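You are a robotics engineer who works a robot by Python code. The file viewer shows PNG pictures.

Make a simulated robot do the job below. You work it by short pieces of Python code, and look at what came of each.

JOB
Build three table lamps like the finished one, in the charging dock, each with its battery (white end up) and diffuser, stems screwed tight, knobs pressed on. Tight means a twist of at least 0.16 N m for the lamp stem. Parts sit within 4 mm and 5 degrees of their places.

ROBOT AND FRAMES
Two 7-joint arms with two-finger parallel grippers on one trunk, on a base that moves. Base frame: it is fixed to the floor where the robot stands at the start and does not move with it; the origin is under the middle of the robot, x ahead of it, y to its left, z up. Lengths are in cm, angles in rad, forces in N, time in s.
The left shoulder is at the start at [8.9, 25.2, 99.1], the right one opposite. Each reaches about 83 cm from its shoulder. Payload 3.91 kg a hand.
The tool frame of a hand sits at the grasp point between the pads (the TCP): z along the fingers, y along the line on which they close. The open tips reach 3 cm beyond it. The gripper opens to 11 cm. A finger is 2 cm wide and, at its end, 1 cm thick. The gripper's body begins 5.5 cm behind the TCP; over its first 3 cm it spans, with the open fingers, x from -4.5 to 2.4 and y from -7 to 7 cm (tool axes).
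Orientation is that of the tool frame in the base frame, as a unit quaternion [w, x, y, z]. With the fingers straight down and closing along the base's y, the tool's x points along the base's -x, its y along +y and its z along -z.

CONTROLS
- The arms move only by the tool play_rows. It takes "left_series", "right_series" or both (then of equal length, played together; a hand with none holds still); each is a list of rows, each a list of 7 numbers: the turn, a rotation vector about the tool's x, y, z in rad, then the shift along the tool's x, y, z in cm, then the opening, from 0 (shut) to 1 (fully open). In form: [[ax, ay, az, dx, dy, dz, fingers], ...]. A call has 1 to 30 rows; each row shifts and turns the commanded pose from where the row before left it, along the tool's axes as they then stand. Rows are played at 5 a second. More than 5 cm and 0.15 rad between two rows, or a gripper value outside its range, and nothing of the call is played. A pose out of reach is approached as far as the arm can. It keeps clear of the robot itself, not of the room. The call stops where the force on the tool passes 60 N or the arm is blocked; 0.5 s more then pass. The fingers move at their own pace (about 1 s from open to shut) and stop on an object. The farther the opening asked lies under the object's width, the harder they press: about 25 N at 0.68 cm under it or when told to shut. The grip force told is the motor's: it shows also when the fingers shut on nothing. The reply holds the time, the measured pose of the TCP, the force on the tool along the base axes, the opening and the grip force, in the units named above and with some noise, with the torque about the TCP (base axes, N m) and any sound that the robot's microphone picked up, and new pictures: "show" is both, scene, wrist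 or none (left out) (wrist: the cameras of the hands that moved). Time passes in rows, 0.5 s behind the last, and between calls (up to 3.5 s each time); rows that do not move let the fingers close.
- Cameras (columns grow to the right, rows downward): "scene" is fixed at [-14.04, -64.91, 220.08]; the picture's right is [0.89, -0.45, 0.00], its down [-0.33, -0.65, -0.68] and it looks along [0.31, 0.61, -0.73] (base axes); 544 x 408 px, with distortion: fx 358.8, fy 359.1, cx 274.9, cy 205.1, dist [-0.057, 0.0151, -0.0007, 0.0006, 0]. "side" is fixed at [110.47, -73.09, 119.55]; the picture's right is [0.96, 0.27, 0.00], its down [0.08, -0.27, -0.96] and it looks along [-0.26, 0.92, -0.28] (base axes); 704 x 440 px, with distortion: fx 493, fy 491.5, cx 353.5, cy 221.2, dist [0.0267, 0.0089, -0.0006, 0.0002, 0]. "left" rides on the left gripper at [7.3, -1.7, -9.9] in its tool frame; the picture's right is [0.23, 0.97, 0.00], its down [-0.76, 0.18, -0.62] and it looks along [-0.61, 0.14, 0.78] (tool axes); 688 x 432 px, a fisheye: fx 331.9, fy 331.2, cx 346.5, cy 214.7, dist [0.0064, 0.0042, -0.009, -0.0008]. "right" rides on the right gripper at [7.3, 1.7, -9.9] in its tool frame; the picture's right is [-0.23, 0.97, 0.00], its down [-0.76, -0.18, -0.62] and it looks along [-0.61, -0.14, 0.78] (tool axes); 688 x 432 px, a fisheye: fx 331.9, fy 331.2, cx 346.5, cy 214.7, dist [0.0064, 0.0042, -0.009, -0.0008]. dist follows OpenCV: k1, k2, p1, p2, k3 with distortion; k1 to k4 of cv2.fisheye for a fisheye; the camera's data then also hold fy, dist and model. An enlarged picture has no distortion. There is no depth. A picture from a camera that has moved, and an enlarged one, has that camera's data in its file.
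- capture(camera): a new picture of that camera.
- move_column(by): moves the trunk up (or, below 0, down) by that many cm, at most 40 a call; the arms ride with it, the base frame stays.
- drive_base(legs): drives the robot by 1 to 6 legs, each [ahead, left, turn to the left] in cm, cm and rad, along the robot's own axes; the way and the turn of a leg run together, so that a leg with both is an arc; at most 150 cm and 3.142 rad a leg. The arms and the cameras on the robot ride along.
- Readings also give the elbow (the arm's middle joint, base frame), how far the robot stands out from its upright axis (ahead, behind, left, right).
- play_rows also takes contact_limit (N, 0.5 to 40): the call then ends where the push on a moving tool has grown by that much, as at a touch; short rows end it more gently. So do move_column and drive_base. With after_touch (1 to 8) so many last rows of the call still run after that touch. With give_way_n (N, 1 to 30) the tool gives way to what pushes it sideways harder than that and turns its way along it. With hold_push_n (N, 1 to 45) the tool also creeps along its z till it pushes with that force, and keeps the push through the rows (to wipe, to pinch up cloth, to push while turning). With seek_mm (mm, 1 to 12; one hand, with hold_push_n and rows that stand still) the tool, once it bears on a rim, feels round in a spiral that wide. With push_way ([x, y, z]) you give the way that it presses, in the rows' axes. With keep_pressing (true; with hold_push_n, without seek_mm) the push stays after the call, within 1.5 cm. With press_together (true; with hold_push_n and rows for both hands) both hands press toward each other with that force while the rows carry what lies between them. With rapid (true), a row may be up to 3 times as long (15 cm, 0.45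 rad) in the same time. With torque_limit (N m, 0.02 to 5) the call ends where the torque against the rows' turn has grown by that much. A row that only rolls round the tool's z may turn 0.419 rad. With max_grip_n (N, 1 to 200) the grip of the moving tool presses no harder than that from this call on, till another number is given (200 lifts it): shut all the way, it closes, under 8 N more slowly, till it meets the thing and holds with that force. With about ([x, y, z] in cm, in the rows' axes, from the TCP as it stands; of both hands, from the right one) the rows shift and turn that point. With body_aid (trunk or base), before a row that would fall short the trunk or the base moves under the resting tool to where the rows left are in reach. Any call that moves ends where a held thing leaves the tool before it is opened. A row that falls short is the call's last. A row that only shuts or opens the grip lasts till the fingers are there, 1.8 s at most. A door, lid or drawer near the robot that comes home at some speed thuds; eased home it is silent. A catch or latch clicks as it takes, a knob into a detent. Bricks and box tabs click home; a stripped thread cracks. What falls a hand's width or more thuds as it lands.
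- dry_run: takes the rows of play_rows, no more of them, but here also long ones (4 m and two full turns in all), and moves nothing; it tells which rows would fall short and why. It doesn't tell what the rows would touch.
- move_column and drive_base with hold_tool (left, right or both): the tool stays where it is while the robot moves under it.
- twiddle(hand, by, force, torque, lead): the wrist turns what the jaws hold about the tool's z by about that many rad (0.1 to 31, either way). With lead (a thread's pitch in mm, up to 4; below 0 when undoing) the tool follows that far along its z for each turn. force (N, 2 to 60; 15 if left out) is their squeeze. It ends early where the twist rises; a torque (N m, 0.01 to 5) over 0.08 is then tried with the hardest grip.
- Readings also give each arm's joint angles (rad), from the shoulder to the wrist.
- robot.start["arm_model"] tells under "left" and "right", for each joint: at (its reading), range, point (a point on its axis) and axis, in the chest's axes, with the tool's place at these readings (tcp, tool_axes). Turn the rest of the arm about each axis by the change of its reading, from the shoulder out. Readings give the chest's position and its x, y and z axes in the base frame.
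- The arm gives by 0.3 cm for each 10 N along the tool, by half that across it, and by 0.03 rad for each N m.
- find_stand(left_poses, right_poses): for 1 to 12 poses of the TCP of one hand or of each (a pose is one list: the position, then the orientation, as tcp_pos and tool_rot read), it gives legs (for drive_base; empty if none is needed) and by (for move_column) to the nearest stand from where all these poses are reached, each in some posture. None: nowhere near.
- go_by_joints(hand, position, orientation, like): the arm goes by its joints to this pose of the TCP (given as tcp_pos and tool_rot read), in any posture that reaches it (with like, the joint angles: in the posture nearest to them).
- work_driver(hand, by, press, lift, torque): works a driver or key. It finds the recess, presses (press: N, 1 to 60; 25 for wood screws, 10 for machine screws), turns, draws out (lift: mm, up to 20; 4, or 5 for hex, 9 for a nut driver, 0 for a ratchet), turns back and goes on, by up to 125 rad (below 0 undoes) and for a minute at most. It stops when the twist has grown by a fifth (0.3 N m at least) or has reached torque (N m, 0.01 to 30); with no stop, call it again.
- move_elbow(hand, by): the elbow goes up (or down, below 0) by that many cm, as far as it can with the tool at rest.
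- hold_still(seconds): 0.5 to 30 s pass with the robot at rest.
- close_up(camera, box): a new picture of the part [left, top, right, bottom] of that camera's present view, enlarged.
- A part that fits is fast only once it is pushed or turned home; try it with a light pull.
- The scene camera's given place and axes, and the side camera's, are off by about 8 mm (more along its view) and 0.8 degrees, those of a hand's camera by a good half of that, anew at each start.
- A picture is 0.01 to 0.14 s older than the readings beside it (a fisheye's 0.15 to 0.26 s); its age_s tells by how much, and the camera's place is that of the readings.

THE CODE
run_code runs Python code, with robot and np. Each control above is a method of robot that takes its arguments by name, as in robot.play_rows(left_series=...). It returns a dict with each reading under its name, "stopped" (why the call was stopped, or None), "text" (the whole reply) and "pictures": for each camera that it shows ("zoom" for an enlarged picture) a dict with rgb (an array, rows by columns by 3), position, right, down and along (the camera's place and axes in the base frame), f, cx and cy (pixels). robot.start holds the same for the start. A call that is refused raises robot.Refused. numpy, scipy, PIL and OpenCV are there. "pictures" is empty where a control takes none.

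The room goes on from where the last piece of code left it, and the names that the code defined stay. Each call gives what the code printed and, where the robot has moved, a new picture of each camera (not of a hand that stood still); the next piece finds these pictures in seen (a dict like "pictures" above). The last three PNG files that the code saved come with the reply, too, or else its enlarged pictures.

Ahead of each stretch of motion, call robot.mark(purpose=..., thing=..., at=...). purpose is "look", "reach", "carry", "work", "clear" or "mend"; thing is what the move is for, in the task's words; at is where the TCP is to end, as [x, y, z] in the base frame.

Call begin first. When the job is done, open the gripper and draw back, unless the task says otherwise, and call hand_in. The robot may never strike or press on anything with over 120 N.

Request:
begin()

```text
The code runs in /workdir/runs/start0.
t: 0.0
left_tcp_pos: [35.33, 35.36, 113.49]
left_tool_rot: [0.0, 0.0, 1.0, 0.0]
left_wrist_force: [0.0, -0.6, 0.3]
left_ft_torque: [-0.01, 0.03, -0.04]
left_gripper_width: 10.98
left_finger_force: 0.1
left_joint angles: [0.639, 2.217, 0.658, 1.836, 2.417, -1.895, 0.639]
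left_elbow: [11.3, 50.77, 120.57]
right_tcp_pos: [43.14, 2.21, 108.53]
right_tool_rot: [0.0, 0.0, 1.0, -0.001]
right_wrist_force: [-0.2, 0.0, 0.5]
right_ft_torque: [-0.01, 0.01, -0.02]
right_gripper_width: 10.98
right_finger_force: 0.1
right_joint angles: [2.609, 0.075, -1.183, 1.435, 1.955, -2.011, 1.527]
right_elbow: [39.3, -25.06, 113.41]
trunk travel left (down, up): [-25.0, 26.4]
robot x, y, heading: [0.2, -0.3, 0.001]
stands out: [48.6, 32.1, 58.8, 32.0]
chest position: [7.42, -0.01, 100.26]
chest axes: [[0.8068, 0.0, -0.5908], [0.0, 1.0, 0.0], [0.5908, 0.0, 0.8068]]
at 0 s; pictures: scene, right, left, side
```

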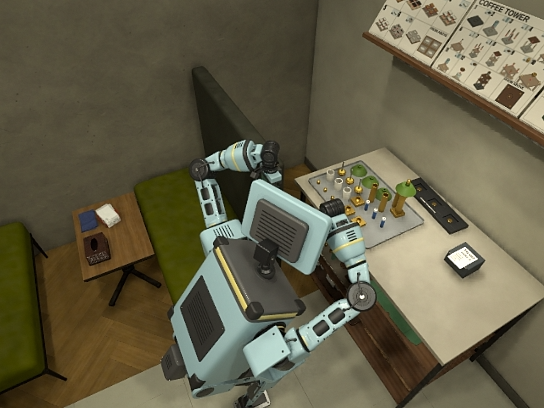

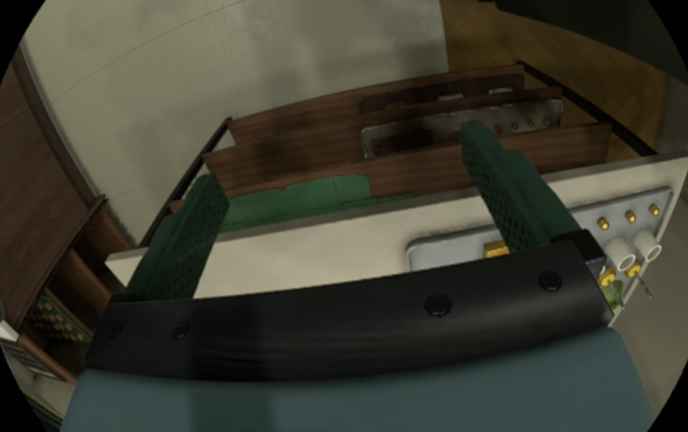

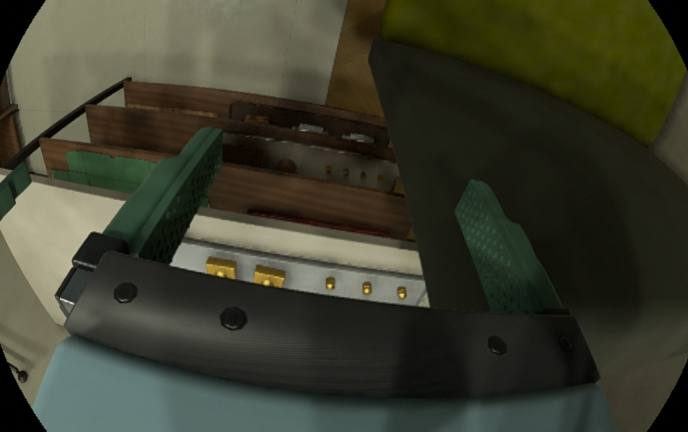

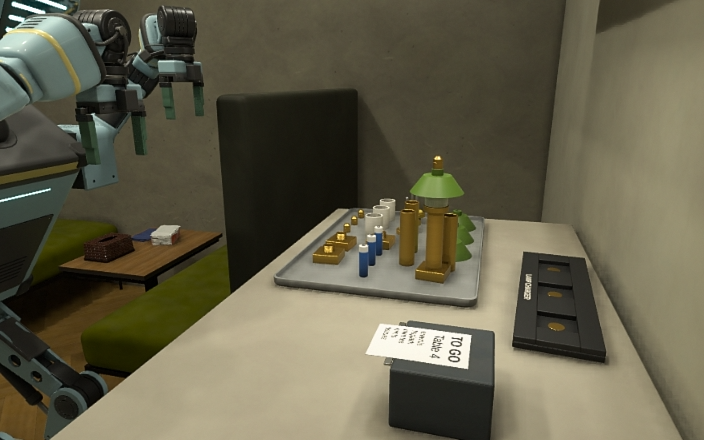

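```python
print(robot.start.keys())
for k,v in robot.start.items():
    if k not in('pictures','text'): print(k,v)
for c,p in robot.start['pictures'].items():
    print(c,{k:v for k,v in p.items() if k!='rgb'})
r=robot.close_up(camera='side',box=[290,140,500,310])
r=robot.close_up(camera='scene',box=[300,140,480,260])
r=robot.close_up(camera='side',box=[480,230,640,380])
```

```text
dict_keys(['stopped', 'text', 't', 'left_tcp_pos', 'left_tool_rot', 'left_wrist_force', 'left_ft_torque', 'left_gripper_width', 'left_finger_force', 'left_joint angles', 'left_elbow', 'right_tcp_pos', 'right_tool_rot', 'right_wrist_force', 'right_ft_torque', 'right_gripper_width', 'right_finger_force', 'right_joint angles', 'right_elbow', 'trunk travel left (down, up)', 'robot x, y, heading', 'stands out', 'chest position', 'chest axes', 'pictures', 'arm_model'])
stopped None
t 0.0
left_tcp_pos [35.33, 35.36, 113.49]
left_tool_rot [0.0, 0.0, 1.0, 0.0]
left_wrist_force [0.0, -0.6, 0.3]
left_ft_torque [-0.01, 0.03, -0.04]
left_gripper_width 10.98
left_finger_force 0.1
left_joint angles [0.639, 2.217, 0.658, 1.836, 2.417, -1.895, 0.639]
left_elbow [11.3, 50.77, 120.57]
right_tcp_pos [43.14, 2.21, 108.53]
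right_tool_rot [0.0, 0.0, 1.0, -0.001]
right_wrist_force [-0.2, 0.0, 0.5]
right_ft_torque [-0.01, 0.01, -0.02]
right_gripper_width 10.98
right_finger_force 0.1
right_joint angles [2.609, 0.075, -1.183, 1.435, 1.955, -2.011, 1.527]
right_elbow [39.3, -25.06, 113.41]
trunk travel left (down, up) [-25.0, 26.4]
robot x, y, heading [0.2, -0.3, 0.001]
stands out [48.6, 32.1, 58.8, 32.0]
chest position [7.42, -0.01, 100.26]
chest axes [[0.8068, 0.0, -0.5908], [0.0, 1.0, 0.0], [0.5908, 0.0, 0.8068]]
arm_model {'left': {'at': [0.63949, 2.21692, 0.65712, 1.83556, 2.41763, -1.89508, 0.63862], 'range': [[-1.15192, 2.96706], [-0.40143, 2.56563], [-2.56563, 2.56563], [0.03491, 2.51327], [-2.86234, 2.86234], [-2.00713, 2.00713], [-3.00197, 3.00197]], 'point': [[2.0, 18.2, 0.0], [2.0, 25.2, 0.0], [-1.59, 33.17, 4.82], [-8.93, 50.67, 18.67], [-5.51, 47.15, 27.7], [3.4, 35.37, 42.48], [6.65, 35.37, 38.04]], 'axis': [[0.0, -1.0, 0.0], [0.8024, 0.0, 0.5968], [0.3594, -0.7984, -0.4831], [0.8674, 0.4767, -0.1426], [-0.4262, 0.5639, -0.7074], [-0.4797, -0.8038, -0.3518], [-0.5912, -0.0001, 0.8065]], 'slides': [False, False, False, False, False, False, False], 'tcp': [14.63, 35.37, 27.15], 'tool_axes': [[-0.8065, -0.0016, -0.5912], [-0.0013, 1.0, -0.0009], [0.5912, 0.0001, -0.8065]]}, 'right': {'at': [2.60909, 0.07575, -1.18281, 1.43501, 1.95529, -2.0101, 1.52681], 'range': [[-1.15192, 2.96706], [-0.40143, 2.56563], [-2.56563, 2.56563], [0.03491, 2.51327], [-2.86234, 2.86234], [-2.00713, 2.00713], [-3.00197, 3.00197]], 'point': [[2.0, -18.2, 0.0], [2.0, -25.2, 0.0], [7.05, -25.96, 8.58], [17.98, -24.95, 29.35], [17.44, -16.66, 35.4], [12.87, 2.23, 43.06], [16.12, 2.23, 38.62]], 'axis': [[0.0, -1.0, 0.0], [0.8615, 0.0, -0.5077], [0.5062, -0.0757, 0.8591], [-0.812, -0.3773, 0.4453], [-0.2192, 0.9043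, 0.3665], [0.806, -0.0438, 0.5903], [0.5908, -0.0001, -0.8068]], 'slides': [False, False, False, False, False, False, False], 'tcp': [24.09, 2.23, 27.73], 'tool_axes': [[-0.8068, -0.0001, -0.5908], [0.0, 1.0, -0.0001], [0.5908, -0.0001, -0.8068]]}}
scene {'position': array([-14.04, -64.91, 220.08]), 'right': array([ 0.8927, -0.4506,  0.    ]), 'down': array([-0.3294, -0.6525, -0.6824]), 'along': array([ 0.3075,  0.6092, -0.731 ]), 'f': 358.8, 'cx': 274.9, 'cy': 205.1, 'fy': 359.1, 'dist': array([-0.057 ,  0.0151, -0.0007,  0.0006,  0.    ]), 'model': 'radial', 'age_s': 0.069}
right {'position': array([ 35.79,   3.89, 118.3 ]), 'right': array([2.289e-01, 9.735e-01, 5.000e-04]), 'down': array([ 0.7608, -0.1793,  0.6238]), 'along': array([ 0.6073, -0.1423, -0.7816]), 'f': 331.9, 'cx': 346.5, 'cy': 214.7, 'fy': 331.2, 'dist': array([ 0.0064,  0.0042, -0.009 , -0.0008]), 'model': 'fisheye', 'age_s': 0.209}
left {'position': array([ 27.76,  33.65, 123.41]), 'right': array([-2.300e-01,  9.732e-01,  3.000e-04]), 'down': array([0.7605, 0.1794, 0.6242]), 'along': array([ 0.6073,  0.1437, -0.7813]), 'f': 331.9, 'cx': 346.5, 'cy': 214.7, 'fy': 331.2, 'dist': array([ 0.0064,  0.0042, -0.009 , -0.0008]), 'model': 'fisheye', 'age_s': 0.232}
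side {'position': array([110.47, -73.09, 119.55]), 'right': array([0.962 , 0.2729, 0.    ]), 'down': array([ 0.0761, -0.2682, -0.9603]), 'along': array([-0.2621,  0.9239, -0.2788]), 'f': 493.0, 'cx': 353.5, 'cy': 221.2, 'fy': 491.5, 'dist': array([ 0.0267,  0.0089, -0.0006,  0.0002,  0.    ]), 'model': 'radial', 'age_s': 0.062}
at 0 s; pictures: 002_zoom.png, 003_zoom.png, 004_zoom.png
```

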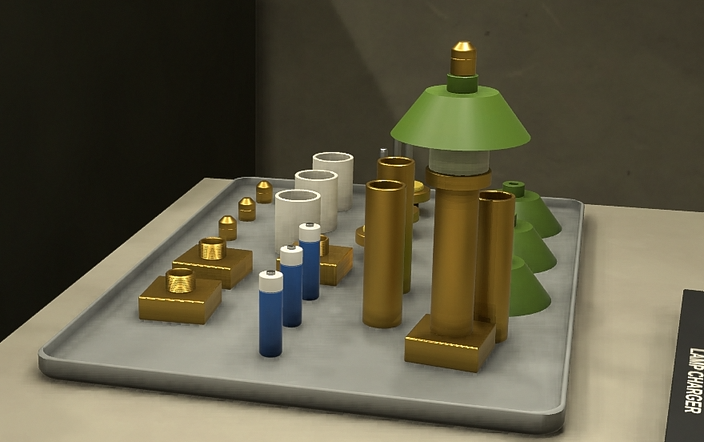

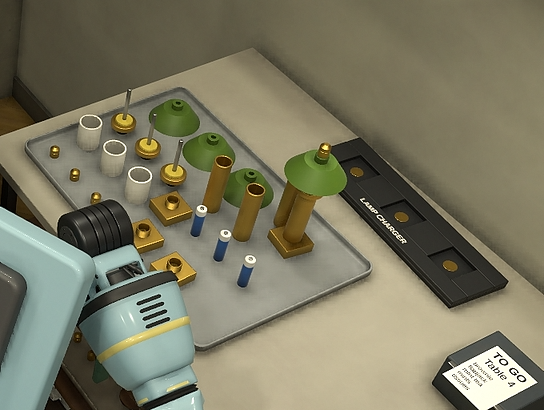

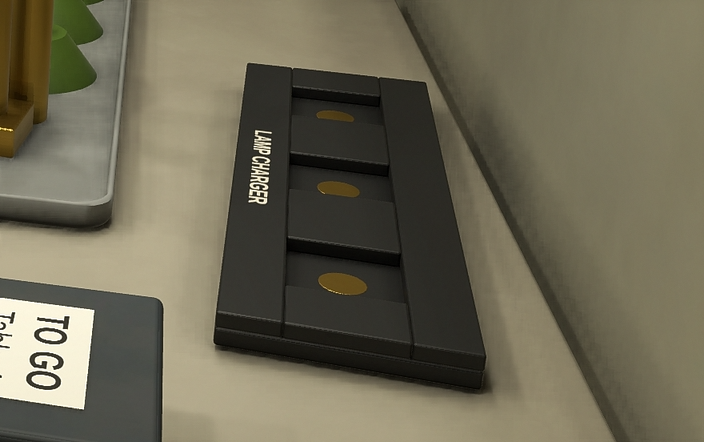

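```python
Z={}
Z['s1']=robot.close_up(camera='side',box=[380,145,497,218])['pictures']['zoom']
Z['s2']=robot.close_up(camera='side',box=[380,215,497,288])['pictures']['zoom']
Z['s3']=robot.close_up(camera='side',box=[300,200,417,280])['pictures']['zoom']
print({k:v for k,v in Z['s1'].items() if k!='rgb'},Z['s1']['rgb'].shape)
```

```text
{'position': array([110.47, -73.09, 119.55]), 'right': array([0.962 , 0.2729, 0.    ]), 'down': array([ 0.0761, -0.2682, -0.9603]), 'along': array([-0.2621,  0.9239, -0.2788]), 'f': 2973.1, 'cx': -159.5, 'cy': 460.6, 'age_s': 0.062} (442, 704, 3)
at 0 s; pictures: 005_zoom.png, 006_zoom.png, 007_zoom.png
```

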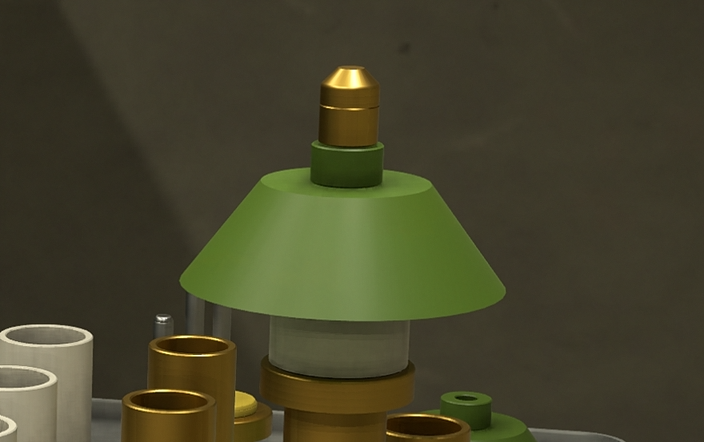

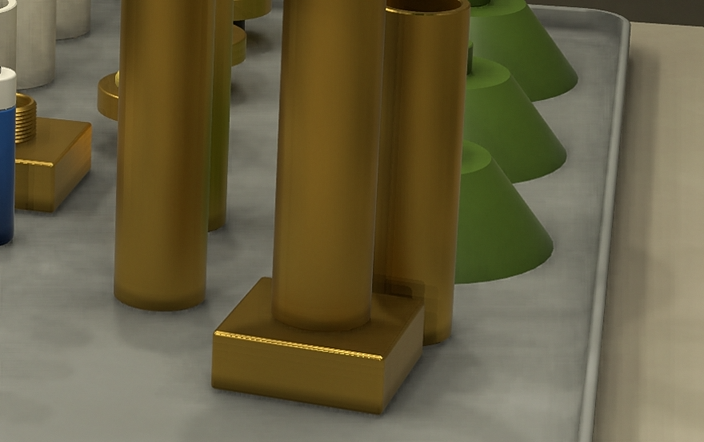

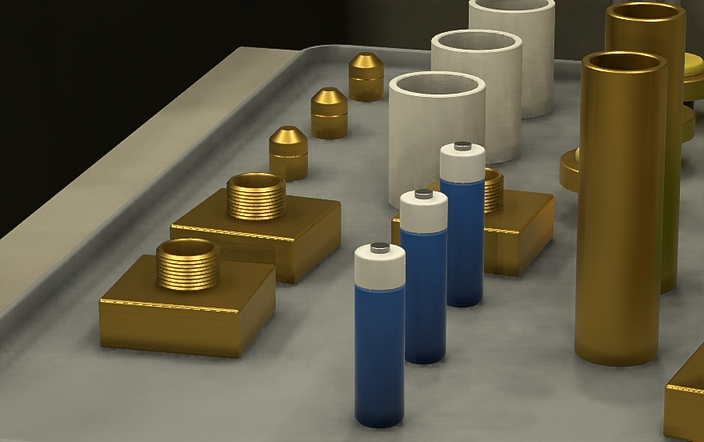

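```python
Z['c1']=robot.close_up(camera='scene',box=[305,155,395,223])['pictures']['zoom']
Z['c2']=robot.close_up(camera='scene',box=[340,172,430,240])['pictures']['zoom']
Z['c3']=robot.close_up(camera='scene',box=[390,170,480,238])['pictures']['zoom']
print({k:v for k,v in Z['c1'].items() if k!='rgb'},Z['c1']['rgb'].shape)
```

```text
{'position': array([-14.04, -64.91, 220.08]), 'right': array([ 0.8927, -0.4506,  0.    ]), 'down': array([-0.3294, -0.6525, -0.6824]), 'along': array([ 0.3075,  0.6092, -0.731 ]), 'f': 2149.4, 'cx': -180.3, 'cy': 301.5, 'age_s': 0.069} (410, 544, 3)
at 0 s; pictures: 008_zoom.png, 009_zoom.png, 010_zoom.png
```

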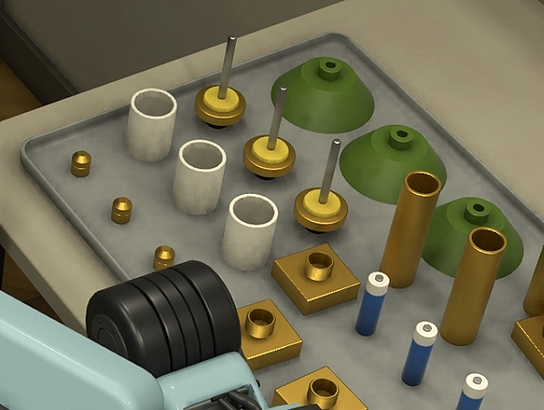

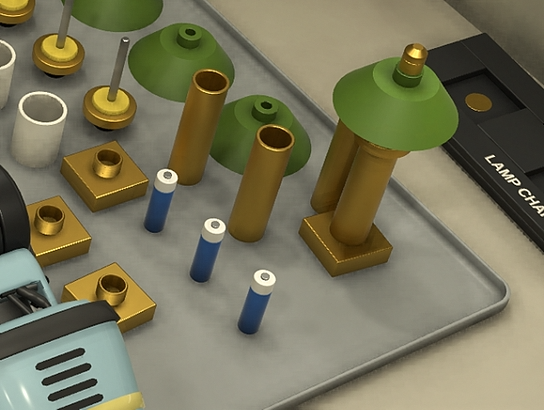

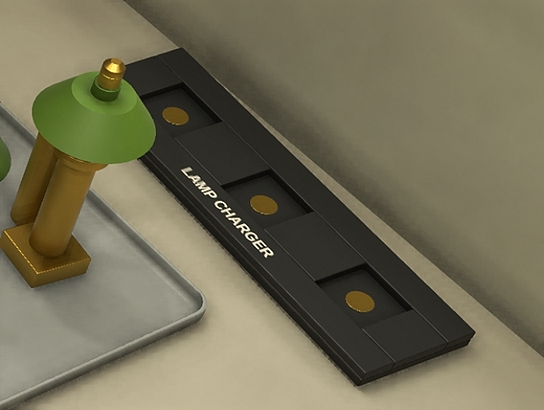

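```python
import cv2
from PIL import Image
Z['s4']=robot.close_up(camera='side',box=[480,230,640,380])['pictures']['zoom']
def ray(p,u,v):
    f=p['f']; fy=p.get('fy',f)
    if 'dist' in p and p.get('model') in('radial','fisheye'):
        K=np.array([[f,0,p['cx']],[0,fy,p['cy']],[0,0,1.]])
        pt=np.array([[[u,v]]],float)
        if p['model']=='fisheye': x,y=cv2.fisheye.undistortPoints(pt,K,np.array(p['dist'],float))[0,0]
        else: x,y=cv2.undistortPoints(pt,K,np.array(p['dist'],float))[0,0]
    else: x,y=(u-p['cx'])/f,(v-p['cy'])/fy
    d=x*np.array(p['right'])+y*np.array(p['down'])+np.array(p['along'])
    return np.array(p['position'],float),d/np.linalg.norm(d)
def proj(p,P):
    P=np.atleast_2d(np.array(P,float))-np.array(p['position'])
    C=np.stack([P@p['right'],P@p['down'],P@p['along']],1)
    f=p['f']; fy=p.get('fy',f)
    K=np.array([[f,0,p['cx']],[0,fy,p['cy']],[0,0,1.]])
    if p.get('model')=='fisheye':
        r=np.hypot(C[:,0],C[:,1]); th=np.arctan2(r,C[:,2]); k=p['dist']
        td=th*(1+k[0]*th**2+k[1]*th**4+k[2]*th**6+k[3]*th**8)
        s=td/np.maximum(r,1e-9)
        return np.stack([f*s*C[:,0]+p['cx'],fy*s*C[:,1]+p['cy']],1)
    if p.get('model')=='radial':
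        return cv2.projectPoints(C,np.zeros(3),np.zeros(3),K,np.array(p['dist'],float))[0][:,0]
    return np.stack([f*C[:,0]/C[:,2]+p['cx'],fy*C[:,1]/C[:,2]+p['cy']],1)
def tri(*obs):
    A=np.zeros((3,3));b=np.zeros(3);R=[]
    for p,u,v in obs:
        o,d=ray(p,u,v);M=np.eye(3)-np.outer(d,d);A+=M;b+=M@o;R.append((o,M))
    X=np.linalg.solve(A,b)
    return X,[float(np.linalg.norm(M@(X-o))) for o,M in R]
def onz(p,u,v,z):
    o,d=ray(p,u,v);return o+d*(z-o[2])/d[2]
np.set_printoptions(precision=2,suppress=True,linewidth=160)
pairs={'lampknob':(('s1',350,68),('c2',416,48)),
'bat1':(('s3',380,246),('c2',264,277)),'bat2':(('s3',424,192),('c2',215,226)),'bat3':(('s3',462,145),('c2',167,176)),
'stem1':(('s3',623,61),('c2',275,137)),'stem2':(('s3',645,10),('c2',211,81)),
'base1':(('s3',188,246),('c2',111,284)),'base2':(('s3',256,180),('c2',48,215)),
'knob1':(('s3',288,128),('c1',164,251)),'knob2':(('s3',329,90),('c1',122,202)),'knob3':(('s3',366,55),('c1',81,156)),
'dif1':(('s3',437,82),('c1',253,210)),'dif2':(('s3',476,40),('c1',201,154)),'dif3':(('s3',511,3),('c1',153,103)),
'dock1':(('s4',342,284),('c3',360,302)),'dock2':(('s4',338,189),('c3',263,205)),'dock3':(('s4',335,116),('c3',175,116)),
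'shade3':(('s1',466,397),('c1',329,64)),'rod1':(('s1',163,316),('c1',337,141)),
'lampbase_fr':(('s2',383,359),('c2',336,258)),
'base1_fr':(('s3',240,314),('c2',109,319)),
}
for k,(a,b) in pairs.items():
    X,e=tri((Z[a[0]],a[1],a[2]),(Z[b[0]],b[1],b[2]));print(k,X,np.round(e,2))
```

```text
lampknob [100.03  17.8  104.93] [1.14 1.14]
bat1 [86.84 14.49 87.59] [1.16 1.16]
bat2 [86.83 20.91 87.58] [1.19 1.19]
bat3 [86.79 27.48 87.53] [1.17 1.17]
stem1 [93.85 23.46 92.6 ] [1.1 1.1]
stem2 [93.33 31.42 92.58] [1.14 1.14]
base1 [77.23 21.63 84.34] [1.15 1.15]
base2 [77.17 30.67 84.25] [1.2 1.2]
knob1 [75.11 42.12 83.07] [1.28 1.28]
knob2 [75.13 49.15 83.03] [1.25 1.25]
knob3 [75.09 56.19 82.96] [1.28 1.28]
dif1 [82.73 40.1  86.46] [1.18 1.18]
dif2 [82.69 48.32 86.38] [1.13 1.13]
dif3 [82.67 56.28 86.28] [1.14 1.14]
dock1 [120.91   0.92  81.91] [1.2 1.2]
dock2 [121.86  13.48  81.88] [1.25 1.25]
dock3 [122.83  25.94  81.88] [1.28 1.28]
shade3 [101.76  54.35  85.22] [1.23 1.23]
rod1 [90.8  40.01 91.47] [1.16 1.16]
lampbase_fr [101.17  18.76  80.2 ] [2.57 2.57]
base1_fr [78.39 21.79 80.68] [2.34 2.34]
at 0 s; pictures: 011_zoom.png
```

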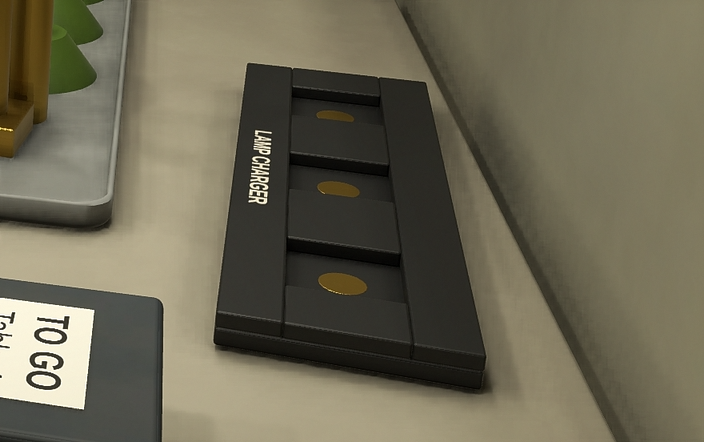

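```python
Z['s5']=robot.close_up(camera='side',box=[50,0,290,180])['pictures']['zoom']
Z['c4']=robot.close_up(camera='scene',box=[150,50,370,260])['pictures']['zoom']
Z['c5']=robot.close_up(camera='scene',box=[270,130,544,408])['pictures']['zoom']
```

```text
at 0 s; pictures: 012_zoom.png, 013_zoom.png, 014_zoom.png
```

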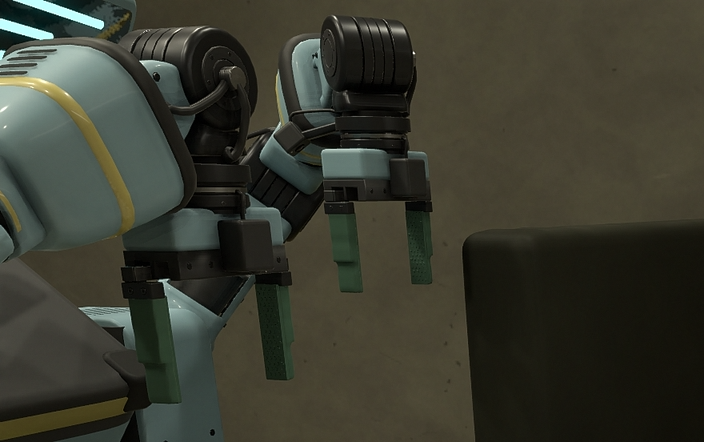

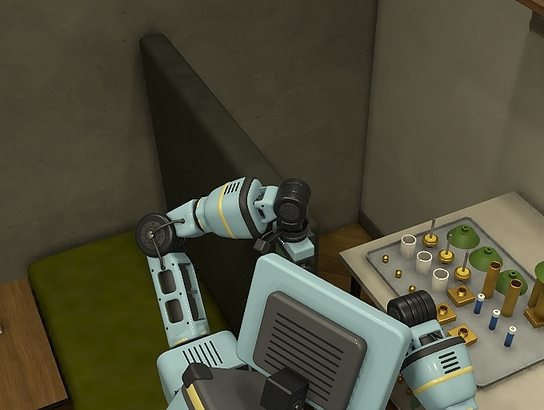

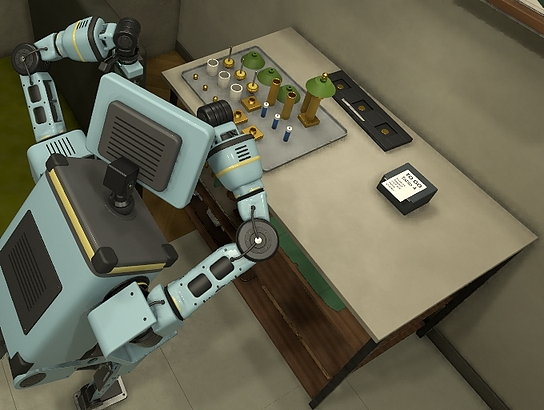

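```python
Z['l1']=robot.close_up(camera='left',box=[170,200,450,330])['pictures']['zoom']
Z['r1']=robot.close_up(camera='right',box=[560,160,688,320])['pictures']['zoom']
Z['s6']=robot.close_up(camera='side',box=[0,200,300,440])['pictures']['zoom']
```

```text
at 0 s; pictures: 015_zoom.png, 016_zoom.png, 017_zoom.png
```

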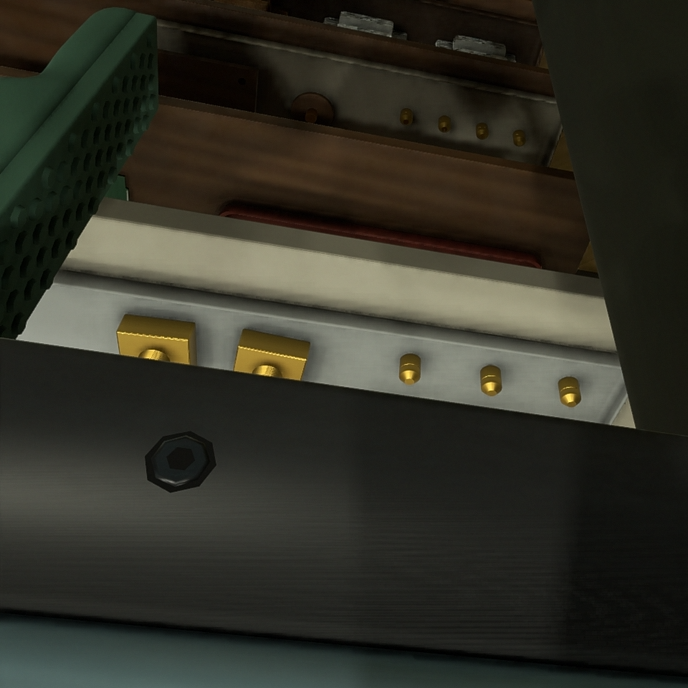

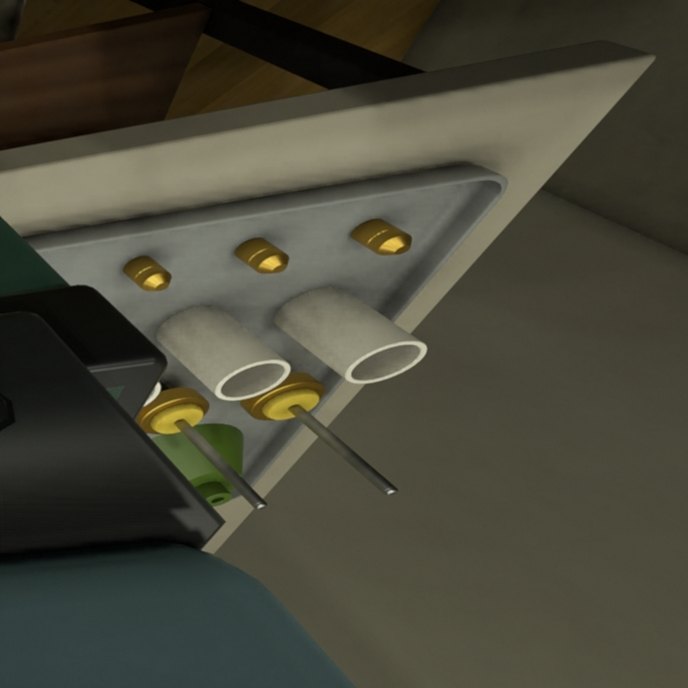

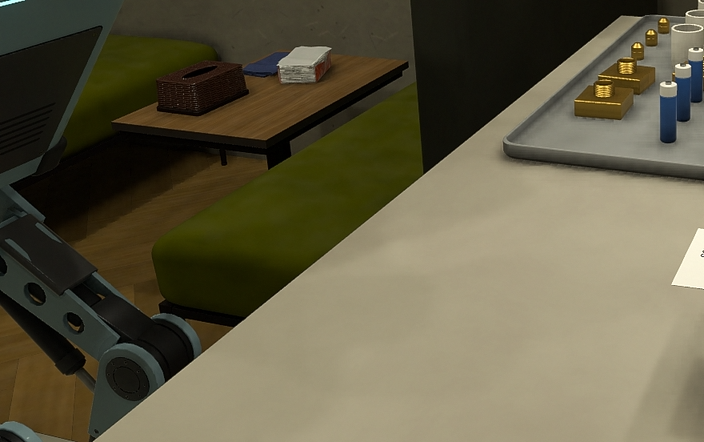

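```python
from scipy.spatial.transform import Rotation as Rot
from scipy.optimize import least_squares
def q2R(q): return Rot.from_quat([q[1],q[2],q[3],q[0]]).as_matrix()
def R2q(R):
    x,y,z,w=Rot.from_matrix(R).as_quat(); return [float(w),float(x),float(y),float(z)]
for k in('l1','r1'): print({a:b for a,b in Z[k].items() if a!='rgb'})
S=robot.start
for c in('scene','side','left','right'): Z[c+'0']=dict(S['pictures'][c])
for k,p in Z.items():
    p['cam']={'s':'side','c':'scene','l':'left','r':'right'}[k[0]] if k!='scene0' else 'scene'
    if p['cam'] in('left','right'):
        p['tp']=np.array(S[p['cam']+'_tcp_pos']);p['tR']=q2R(S[p['cam']+'_tool_rot'])
CAL={c:np.zeros(6) for c in('scene','side','left','right')}
def corr(p,cal=None):
    d=(cal or CAL)[p['cam']]
    B=p.get('tR',np.eye(3))
    dR=Rot.from_rotvec(B@d[3:]).as_matrix()
    q=dict(p);q['position']=np.array(p['position'])+B@d[:3]
    for a in('right','down','along'): q[a]=dR@np.array(p[a])
    return q
OBS=[]
def ob(n,*l):
    for k,u,v in l: OBS.append((n,k,u,v))
for k,(a,b) in pairs.items():
    if '_fr' not in k: ob(k,a,b)
ob('knob1',('l1',410,380),('r1',164,283));ob('knob2',('l1',492,392),('r1',281,265));ob('knob3',('l1',571,403),('r1',404,246))
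ob('dif2',('r1',253,380));ob('dif3',('r1',386,362))
ob('rod2',('r1',263,505),('c1',283,89));ob('rod3',('r1',393,490),('c1',232,38))
ob('shade3',('r1',219,499))
ob('tabFL',('r1',655,57),('s3',240,47),('c4',339,252))
ob('f1',('s5',165,403));ob('f2',('s5',280,380));ob('f3',('s5',351,292));ob('f4',('s5',421.5,284))
FIX={'f1':[43.14,-3.79,105.53],'f2':[43.14,8.21,105.53],'f3':[35.33,29.36,110.49],'f4':[35.33,41.36,110.49]}
SAMEZ=[['bat1','bat2','bat3'],['knob1','knob2','knob3'],['dif1','dif2','dif3'],['dock1','dock2','dock3'],['rod1','rod2','rod3'],['stem1','stem2'],['base1','base2']]
def BA(OBS,FIX,SAMEZ,sig=0.0008):
    names=sorted({o[0] for o in OBS}-set(FIX))
    X0=[tri(*[(corr(Z[k]),u,v) for n,k,u,v in OBS if n==m])[0] for m in names]
    cams=list(CAL)
    def un(x):
        cal={c:x[6*i:6*i+6] for i,c in enumerate(cams)}
        P={m:x[24+3*i:27+3*i] for i,m in enumerate(names)};P.update({k:np.array(v) for k,v in FIX.items()})
        return cal,P
    def res(x):
        cal,P=un(x);r=[];cc={}
        for n,k,u,v in OBS:
            if k not in cc: cc[k]=corr(Z[k],cal)
            r+=list((proj(cc[k],P[n])[0]-[u,v])/Z[k]['f']/(sig*(2 if n in FIX else 1)))
        for c in cams:
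            s=1 if c in('scene','side') else .55
            r+=list(cal[c][:3]/(.7*s))+list(cal[c][3:]/(.011*s))
        for g in SAMEZ:
            for m in g[1:]: r.append((P[m][2]-P[g[0]][2])/.02)
        return np.array(r)
    s=least_squares(res,np.concatenate([np.concatenate([CAL[c] for c in cams])]+X0),loss='soft_l1')
    cal,P=un(s.x);return cal,P,s
cal,P,s=BA(OBS,FIX,SAMEZ)
print(s.cost);CAL.update(cal)
for c in cal: print(c,cal[c][:3],np.degrees(cal[c][3:]))
for k in P: print(k,P[k])
print(np.round(s.fun[:2*len(OBS)],1))
```

```text
{'position': array([ 27.76,  33.65, 123.41]), 'right': array([-0.23,  0.97,  0.  ]), 'down': array([0.76, 0.18, 0.62]), 'along': array([ 0.61,  0.14, -0.78]), 'f': 723.3, 'cx': 444.8, 'cy': 216.1, 'age_s': 0.232}
{'position': array([ 35.79,   3.89, 118.3 ]), 'right': array([0.23, 0.97, 0.  ]), 'down': array([ 0.76, -0.18,  0.62]), 'along': array([ 0.61, -0.14, -0.78]), 'f': 663.2, 'cx': -496.7, 'cy': 251.0, 'age_s': 0.209}
8.816944891224267
scene [0.1  0.26 0.37] [ 0.19 -0.43 -0.09]
side [-0.66 -0.27  0.2 ] [0.15 0.06 0.19]
left [ 0.08 -0.21  0.19] [0.06 0.18 0.17]
right [-0.15  0.26 -0.07] [-0.1  -0.16 -0.56]
base1 [77.16 21.1  85.86]
base2 [77.09 30.06 85.86]
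bat1 [86.71 14.05 89.07]
bat2 [86.7  20.48 89.07]
bat3 [86.63 26.96 89.06]
dif1 [82.57 39.5  88.03]
dif2 [82.55 47.4  88.03]
dif3 [82.48 55.4  88.03]
dock1 [120.66   0.73  83.37]
dock2 [121.62  13.28  83.37]
dock3 [122.59  25.75  83.37]
knob1 [75.02 41.53 84.66]
knob2 [74.99 48.55 84.66]
knob3 [74.92 55.56 84.66]
lampknob [ 99.79  17.61 106.25]
rod1 [90.57 39.5  92.98]
rod2 [90.46 47.45 92.98]
rod3 [90.32 55.39 92.98]
shade3 [101.48  53.55  86.92]
stem1 [93.62 23.03 94.03]
stem2 [93.1  30.99 94.04]
tabFL [65.14 65.26 82.  ]
f1 [ 43.14  -3.79 105.53]
f2 [ 43.14   8.21 105.53]
f3 [ 35.33  29.36 110.49]
f4 [ 35.33  41.36 110.49]
[-0.1  0.1  0.2 -0.3 -0.1  0.   0.1 -0.1 -0.1  0.3  0.  -0.4 -0.  -0.1  0.1 -0.   0.2 -0.4 -0.2  0.6  0.2 -0.  -0.2  0.3  0.   0.2 -0.1 -0.  -0.2  0.   0.3
 -0.4 -0.2  0.8 -0.1 -0.9 -0.1  0.3 -0.5 -0.7 -0.4  0.  -0.6 -1.1  0.1  0.1 -0.1  0.1  0.3 -0.2  0.9  1.1  0.1 -0.9  0.4  0.5  0.  -0.2  0.1  0.2 -0.1 -0.
  0.2 -0.1 -0.   0.3 -0.1 -0.2  0.1 -0.1  0.9  0.6  0.1 -0.  -0.2  0.2  0.2 -0.1 -0.1  0.1 -0.3 -0.2  0.2  0.3  0.1  0.2 -0.2 -0.   0.1 -0.2  0.  -0.1 -0.
 -0.  -0.1 -0.3  0.   0.1 -0.3  0.2  0.2 -0.1  0.  -0.   0.3 -0.3 -0.1  0.6  0.1 -0.2 -0.5 -0.7  0.3  0.7 -0.   0.4]
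at 0 s; pictures: none, as the robot has not moved
```

```python
C=lambda k:corr(Z[k])
for n,(u,v) in {'FL':(163,72),'BL':(291,27),'BR':(538,238),'FR':(379,340)}.items(): print('table',n,onz(C('c5'),u,v,82))
print('part far',tri((C('side0'),356,90),(C('c4'),162,35)))
print('part near',tri((C('s5'),480,232),(C('left0'),372,50)))
print('part near low', onz(C('left0'),372,50,112),onz(C('left0'),372,50,105),onz(C('left0'),372,50,108))
for u,v in [(465,245),(474,440)]:
    o,d=ray(C('s5'),u,v); print([o+d*(y-o[1])/d[1] for y in(35,40,45,50)])
for u,v in [(545,50),(635,425)]:
    o,d=ray(C('l1'),u,v); print([o+d*(x-o[0])/d[0] for x in(40,45,50,55)])
print('printer',[onz(C('c5'),u,v,91) for u,v in[(377,180),(408,163),(436,188),(404,208)]])
print('printer',tri((C('side0'),492,384),(C('c5'),436,188)))
print('tray',[onz(C('c2'),u,v,83.3) for u,v in[(508,298)]],onz(C('c1'),22,150,83.3),onz(C('c1'),338,33,83.3))
print('dock',[onz(C('c3'),u,v,84.2) for u,v in[(180,47),(475,333),(360,374)]])
print('shelf',[onz(C('scene0'),364,36,z) for z in(130,140,150,160)])
print('bench',[onz(C('s6'),160,240,z) for z in(40,45,50)], onz(C('scene0'),135,184,45))
ZT=82.3
def ray_vert(k,u,v,xy):
    o,d=ray(C(k),u,v); t=((np.array(xy)-o[:2])@d[:2])/(d[:2]@d[:2]); return o+t*d
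def wid(k,u1,u2,v,xy):
    return np.linalg.norm(ray_vert(k,u1,v,xy)-ray_vert(k,u2,v,xy))
print('bat',wid('s3',355,406,290,P['bat1'][:2]),ray_vert('s3',380,419,P['bat1'][:2]))
print('stem',wid('s3',581,667,62,P['stem1'][:2]),wid('s3',590,658,62,P['stem1'][:2]),ray_vert('s3',617,350,P['stem1'][:2]))
print('nipple',wid('s3',156,220,260,P['base1'][:2]),wid('s3',162,214,246,P['base1'][:2]),ray_vert('s3',188,281,P['base1'][:2]))
print('knob',wid('s3',269,308,160,P['knob1'][:2]),ray_vert('s3',290,176,P['knob1'][:2]))
print('dif',wid('s3',388,486,83,P['dif1'][:2]),wid('s3',396,479,83,P['dif1'][:2]))
L=P['lampknob'][:2]
for n,(u1,u2,v) in {'knobtop':(338,362,68),'knobcyl':(321,380,88),'knobbot':(319,378,141),'hubtop':(311,384,146),'hubbot':(311,383,181),'shadetop':(261,431,183),'shadebot':(180,506,286),'difbot':(270,409,362),'disctop':(260,415,365),'discbot':(261,414,396)}.items():
    print(n,round(wid('s1',u1,u2,v,L),2),ray_vert('s1',(u1+u2)/2,v,L))
print('stembot',wid('s2',272,370,314,L),ray_vert('s2',321,314,L))
print([onz(C('s3'),u,v,84.4) for u,v in[(99,301),(240,314),(276,265)]])
```

```text
table FL [65.76 64.94 82.  ]
table BL [130.88  65.35  82.  ]
table BR [131.29 -51.08  82.  ]
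table FR [ 65.79 -51.43  82.  ]
part far (array([ 45.65, 153.82, 115.04]), [0.15004997931299502, 0.15004997931301814])
part near (array([ 35.72,  38.42, 114.5 ]), [7.6673526255749485, 7.667352625574951])
part near low [ 29.4   34.71 112.  ] [ 30.47  35.49 105.  ] [ 30.01  35.16 108.  ]
[array([ 44.7 ,  35.  , 114.92]), array([ 41.69,  40.  , 114.69]), array([ 38.69,  45.  , 114.47]), array([ 35.68,  50.  , 114.25])]
[array([44.07, 35.  , 95.49]), array([41.03, 40.  , 94.37]), array([38.  , 45.  , 93.25]), array([34.97, 50.  , 92.13])]
[array([40.  , 40.71, 94.58]), array([45.  , 43.66, 82.97]), array([50.  , 46.61, 71.35]), array([55.  , 49.56, 59.73])]
[array([ 40.  ,  40.66, 113.5 ]), array([ 45.  ,  43.59, 109.56]), array([ 50.  ,  46.52, 105.62]), array([ 55.  ,  49.45, 101.68])]
printer [array([ 95.84, -16.5 ,  91.  ]), array([109.65, -16.05,  91.  ]), array([109.83, -26.86,  91.  ]), array([ 95.48, -27.63,  91.  ])]
printer (array([111.3 , -26.43,  89.36]), [0.07635831309375425, 0.0763583130937377])
tray [array([108.14,   6.29,  83.3 ])] [71.22 59.69 83.3 ] [108.22  60.44  83.3 ]
dock [array([128.9,  32.3,  84.2]), array([125.98,  -6.6 ,  84.2 ]), array([113.84,  -5.51,  84.2 ])]
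shelf [array([144.06, 119.24, 130.  ]), array([126.59,  98.91, 140.  ]), array([109.12,  78.58, 150.  ]), array([ 91.65,  58.25, 160.  ])]
bench [array([-15.33,  43.58,  40.  ]), array([-7.49, 36.25, 45.  ]), array([ 0.36, 28.92, 50.  ])] [-18.49 146.38  45.  ]
bat 1.7992870619138168 [86.75 14.06 82.54]
stem 3.1627607917201654 2.501030043367315 [93.72 23.05 82.6 ]
nipple 2.4823323137473774 2.0139758429153005 [77.14 21.09 84.44]
knob 1.802127027534125 [75.12 41.56 82.42]
dif 4.336086165996105 3.6727053397708898
knobtop 0.72 [ 99.79  17.61 106.26]
knobcyl 1.77 [ 99.84  17.61 105.65]
knobbot 1.78 [ 99.85  17.61 104.02]
hubtop 2.2 [ 99.83  17.61 103.87]
hubbot 2.18 [ 99.86  17.61 102.78]
shadetop 5.15 [ 99.84  17.61 102.72]
shadebot 9.95 [99.89 17.62 99.48]
difbot 4.28 [99.9  17.62 97.05]
disctop 4.78 [99.84 17.61 96.95]
discbot 4.73 [99.88 17.62 95.95]
stembot 3.1374085602837227 [99.89 17.62 84.52]
[array([74.57, 18.09, 84.4 ]), array([80.18, 18.21, 84.4 ]), array([79.84, 23.95, 84.4 ])]
at 0 s; pictures: none, as the robot has not moved
```

```python
qd=[0,0,1,0]
def yawq(a,tilt=0):
    R=Rot.from_euler('z',a).as_matrix()@Rot.from_euler('y',-tilt).as_matrix()@q2R(qd); return R2q(R)
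def fs(**k):
    try:
        r=robot.find_stand(**k); print(r['text'])
    except robot.Refused as e: print('ref',e)
dk=[[120.7,.7],[121.6,13.3],[122.6,25.8]]
fs(right_poses=[[x,y,z]+qd for x,y in dk for z in(86,112)])
fs(left_poses=[[x,y,z]+qd for x,y in dk for z in(86,112)])
fs(right_poses=[[121.6,13.3,86]+qd])
fs(right_poses=[[x,y,z]+qd for x,y in dk for z in(86,112)]+[[75,55.5,84]+qd,[101.5,53.5,86]+qd,[77,21,84]+qd])
fs(left_poses=[[x,y,z]+qd for x,y in dk for z in(86,112)]+[[75,55.5,84]+qd,[101.5,53.5,86]+qd,[77,21,84]+qd])
fs(left_poses=[[x,y,z]+qd for x,y in dk for z in(100,112)]+[[75,55.5,84]+qd,[101.5,53.5,86]+qd],right_poses=[[x,y,z]+qd for x,y in dk for z in(86,112)]+[[77,21,84]+qd])
```

```text
legs: None
by: None
legs: None
by: None
legs: [[37.5, 15.0, 0.0], [0.0, 0.0, 1.047]]
by: 0.0
legs: None
by: None
legs: None
by: None
legs: None
by: None
at 0 s; pictures: scene, side
```

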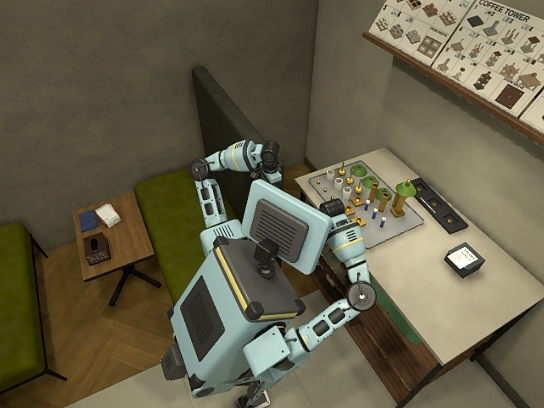

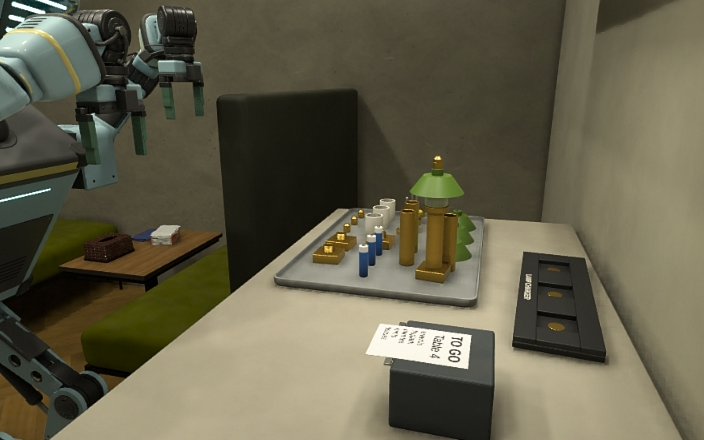

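```python
Z['c6']=robot.close_up(camera='scene',box=[130,270,314,408])['pictures']['zoom'];Z['c6']['cam']='scene'
Z['s7']=robot.close_up(camera='side',box=[0,240,200,440])['pictures']['zoom'];Z['s7']['cam']='side'
Z['c7']=robot.close_up(camera='scene',box=[340,270,524,408])['pictures']['zoom'];Z['c7']['cam']='scene'
import time
for x,y in dk:
    for z in(95,103):
        t=time.time();print(x,y,z);fs(right_poses=[[x,y,z]+qd])
print('all');fs(right_poses=[[x,y,95]+qd for x,y in dk])
print('left')
for x,y in dk: fs(left_poses=[[x,y,95]+qd])
```

```text
120.7 0.7 95
legs: [[37.5, 7.5, 0.0], [0.0, 0.0, 1.047]]
by: 10.0
120.7 0.7 103
legs: [[37.5, 7.5, 0.0], [0.0, 0.0, 1.047]]
by: 10.0
121.6 13.3 95
legs: [[37.5, 15.0, 0.0], [0.0, 0.0, 1.047]]
by: 10.0
121.6 13.3 103
legs: [[37.5, 15.0, 0.0], [0.0, 0.0, 1.047]]
by: 10.0
122.6 25.8 95
legs: [[97.5, 97.5, 0.0]]
by: 0.0
122.6 25.8 103
legs: [[97.5, 97.5, 0.0]]
by: 10.0
all
legs: None
by: None
left
legs: [[37.5, -7.5, 0.0], [0.0, 0.0, -1.047]]
by: 10.0
legs: [[37.5, 7.5, 0.0], [0.0, 0.0, -1.047]]
by: 10.0
legs: [[37.5, 7.5, 0.0], [0.0, 0.0, -1.047]]
by: 10.0
at 0 s; pictures: scene, side, 025_zoom.png, 026_zoom.png, 027_zoom.png
```

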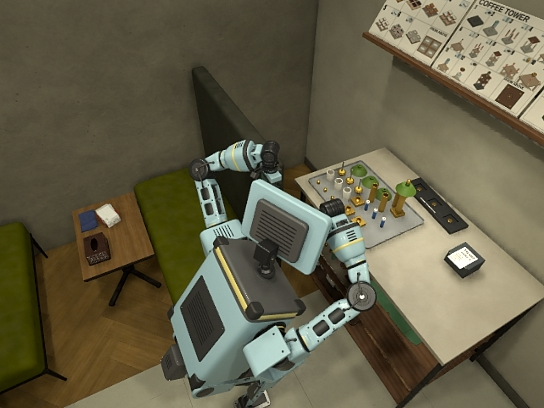

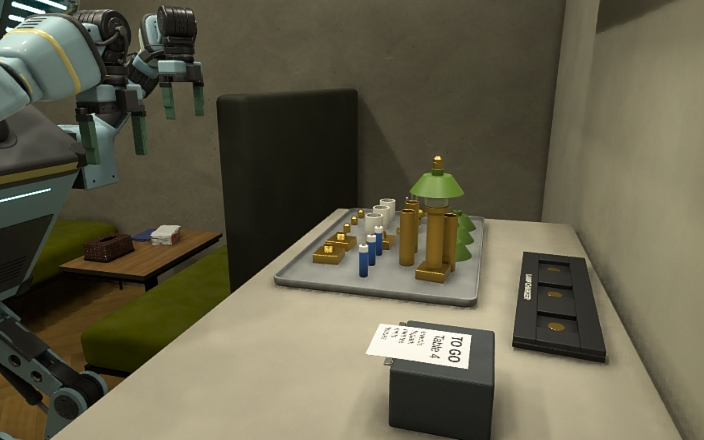

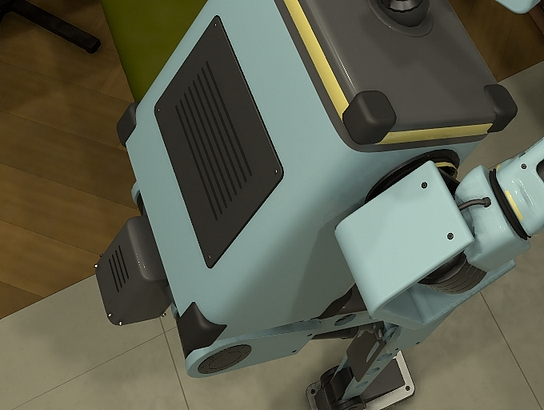

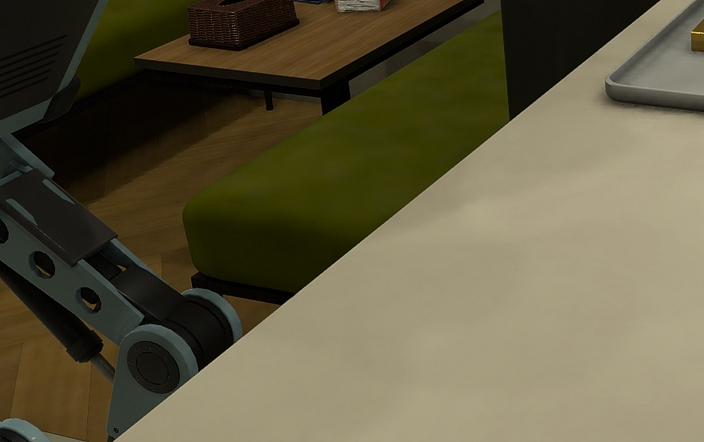

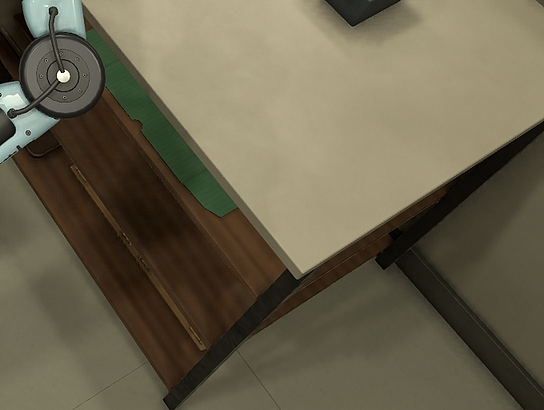

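```python
print('foot',[onz(C('c6'),u,v,3) for u,v in[(400,350),(416,392),(306,388)]])
print('leg bottom',onz(C('c7'),170,407,0),onz(C('c7'),383,268,0))
print('skirt',[onz(C('c7'),u,v,0) for u,v in[(395,262),(515,405)]], onz(C('c4'),359,222,0))
print('shelf low',[onz(C('c7'),168,395,z) for z in (5,10,15)])
for u,v in[(558,120),(543,218),(565,5)]:
    o,d=ray(C('side0'),u,v);print('corner',[o+d*(y-o[1])/d[1] for y in(150,155,160)])
print('wall shelf',[tri((C('side0'),u,v),(C('scene0'),364,36)) for u,v in[(597,30)]])
AM=S['arm_model']
def fk(side,q,cp,cR):
    m=AM[side];R=np.eye(3);t=np.zeros(3);pts=[];axs=[]
    for i in range(7):
        a=R@np.array(m['axis'][i]);a/=np.linalg.norm(a);p=R@np.array(m['point'][i])+t
        pts.append(p);axs.append(a)
        dR=Rot.from_rotvec(a*(q[i]-m['at'][i])).as_matrix()
        R=dR@R;t=dR@(t-p)+p
    tcp=R@np.array(m['tcp'])+t;TR=R@np.array(m['tool_axes']).T
    return cp+cR@tcp,cR@TR,cp+np.array(pts)@cR.T,np.array(axs)@cR.T
cp0=np.array(S['chest position']);cR0=np.array(S['chest axes']).T
p,R,pts,axs=fk('right',S['right_joint angles'],cp0,cR0);print(p,R,pts,axs,sep='\n')
for q4 in(0.035,.2,.4,.6,1,2,2.51):
    q=list(S['right_joint angles']);q[3]=q4;pts=fk('right',q,cp0,cR0)[2];print(q4,np.linalg.norm(pts[5]-pts[1]))
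for row in ([0,0,0,-40,0,-30,1],[0,0,0,-20,0,-40,1],[0,0,0,-35,-25,0,1]):
    print(robot.dry_run(right_series=[row])['text'])
```

```text
foot [array([10.03, -7.81,  3.  ]), array([  9.54, -15.82,   3.  ]), array([-8.88, -5.74,  3.  ])]
leg bottom [ 71.33 -50.5    0.  ] [129.14 -50.46   0.  ]
skirt [array([132.42, -50.73,   0.  ]), array([131.58, -80.57,   0.  ])] [131.62 157.14   0.  ]
shelf low [array([ 70.41, -49.06,   5.  ]), array([ 68.45, -49.42,  10.  ]), array([ 66.49, -49.79,  15.  ])]
corner [array([133.36, 150.  , 103.45]), array([133.89, 155.  , 103.09]), array([134.41, 160.  , 102.72])]
corner [array([131.89, 150.  ,  61.26]), array([132.38, 155.  ,  59.95]), array([132.88, 160.  ,  58.64])]
corner [array([130.87, 150.  , 147.08]), array([131.34, 155.  , 147.7 ]), array([131.81, 160.  , 148.31])]
wall shelf [(array([137.29, 111.06, 134.26]), [0.3394961657901021, 0.3394961657900955])]
[ 43.23   2.23 108.38]
[[-1. -0.  0.]
 [-0.  1. -0.]
 [-0. -0. -1.]]
[[  9.03 -18.21  99.08]
 [  9.03 -25.21  99.08]
 [ 18.18 -25.96 103.02]
 [ 39.27 -24.93 113.31]
 [ 42.4  -16.64 118.51]
 [ 43.23   2.25 127.38]
 [ 43.23   2.25 121.88]]
[[ 0.   -1.    0.  ]
 [ 0.4   0.   -0.92]
 [ 0.92 -0.07  0.39]
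 [-0.39 -0.38  0.84]
 [ 0.04  0.9   0.42]
 [ 1.   -0.04  0.  ]
 [ 0.   -0.   -1.  ]]
0.035 64.10020846850622
0.2 64.28492977668836
0.4 63.9236130024692
0.6 62.92463815095574
1 59.06014161804067
2 39.691621227088824
2.51 25.699592815578505
right hand would fall short: row 1 (row 1: the arm would meet the robot's body; short by 37.7 cm and 0.0 rad; no clear posture reaches the last pose from here; with body_aid the robot looks for a place from which the rows are in reach)
right hand would fall short: row 1 (row 1: joint 1, 6 at its end (1 is at the shoulder); short by 34.4 cm and 0.0 rad; no clear posture reaches the last pose from here; with body_aid the robot looks for a place from which the rows are in reach)
right hand would fall short: row 1 (row 1: joint 6 at its end (1 is at the shoulder); short by 15.3 cm and 0.0 rad; no clear posture reaches the last pose from here; it does with the base 20.0 cm ahead and 0.0 to the left; with body_aid the robot looks for a place from which the rows are in reach)
at 0 s; pictures: scene, side
```

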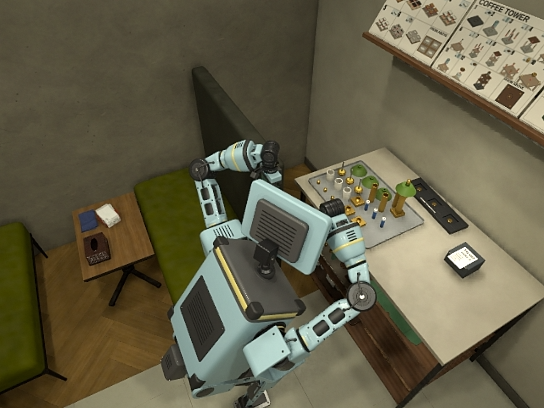

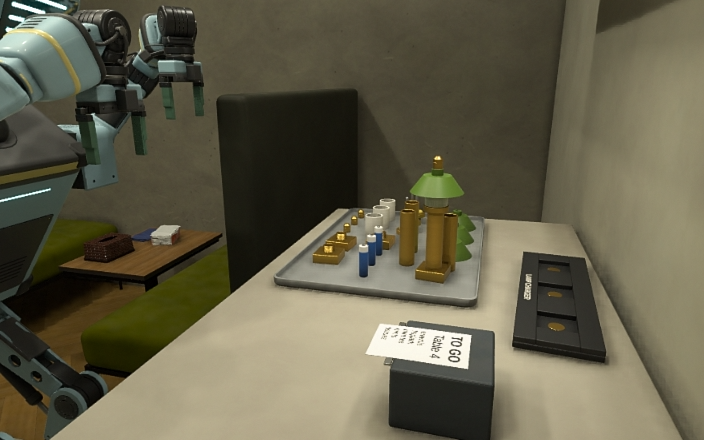

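```python
def zoom(cam,box,name=None):
    r=robot.close_up(camera=cam,box=[float(b) for b in box]);p=dict(r['pictures']['zoom']);p['cam']=cam
    if cam in('left','right'):
        st=r if cam+'_tcp_pos' in r else LAST
        p['tp']=np.array(st[cam+'_tcp_pos']);p['tR']=q2R(st[cam+'_tool_rot'])
    if name: Z[name]=p
    return p
LAST=S
zoom('scene',[345,0,465,90],'c8');zoom('side',[540,0,704,120],'s8');zoom('side',[420,195,480,285],'s9')
o,d=ray(C('s7'),152,365);print('knee',[o+d*(y-o[1])/d[1] for y in(-14,-16,-18)])
o,d=ray(C('s5'),132,15);print('head',[o+d*(y-o[1])/d[1] for y in(-10,0,10)])
o,d=ray(C('s5'),150,400);print('chest',[o+d*(y-o[1])/d[1] for y in(0,10,16)])
print(robot.close_up(camera='right',box=[0,0,100,100]).keys())
```

```text
knee [array([ 39.33, -14.  ,  63.3 ]), array([ 41.7, -16. ,  65.2]), array([ 44.08, -18.  ,  67.1 ])]
head [array([ 50.76, -10.  , 129.87]), array([ 41.44,   0.  , 131.46]), array([ 32.13,  10.  , 133.06])]
chest [array([ 38.14,   0.  , 104.89]), array([ 28.38,  10.  , 102.86]), array([ 22.52,  16.  , 101.65])]
dict_keys(['stopped', 'text', '1.22 times; it has an f, cx and cy of its own', 'pictures'])
at 0 s; pictures: 044_zoom.png, 045_zoom.png, 046_zoom.png
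```

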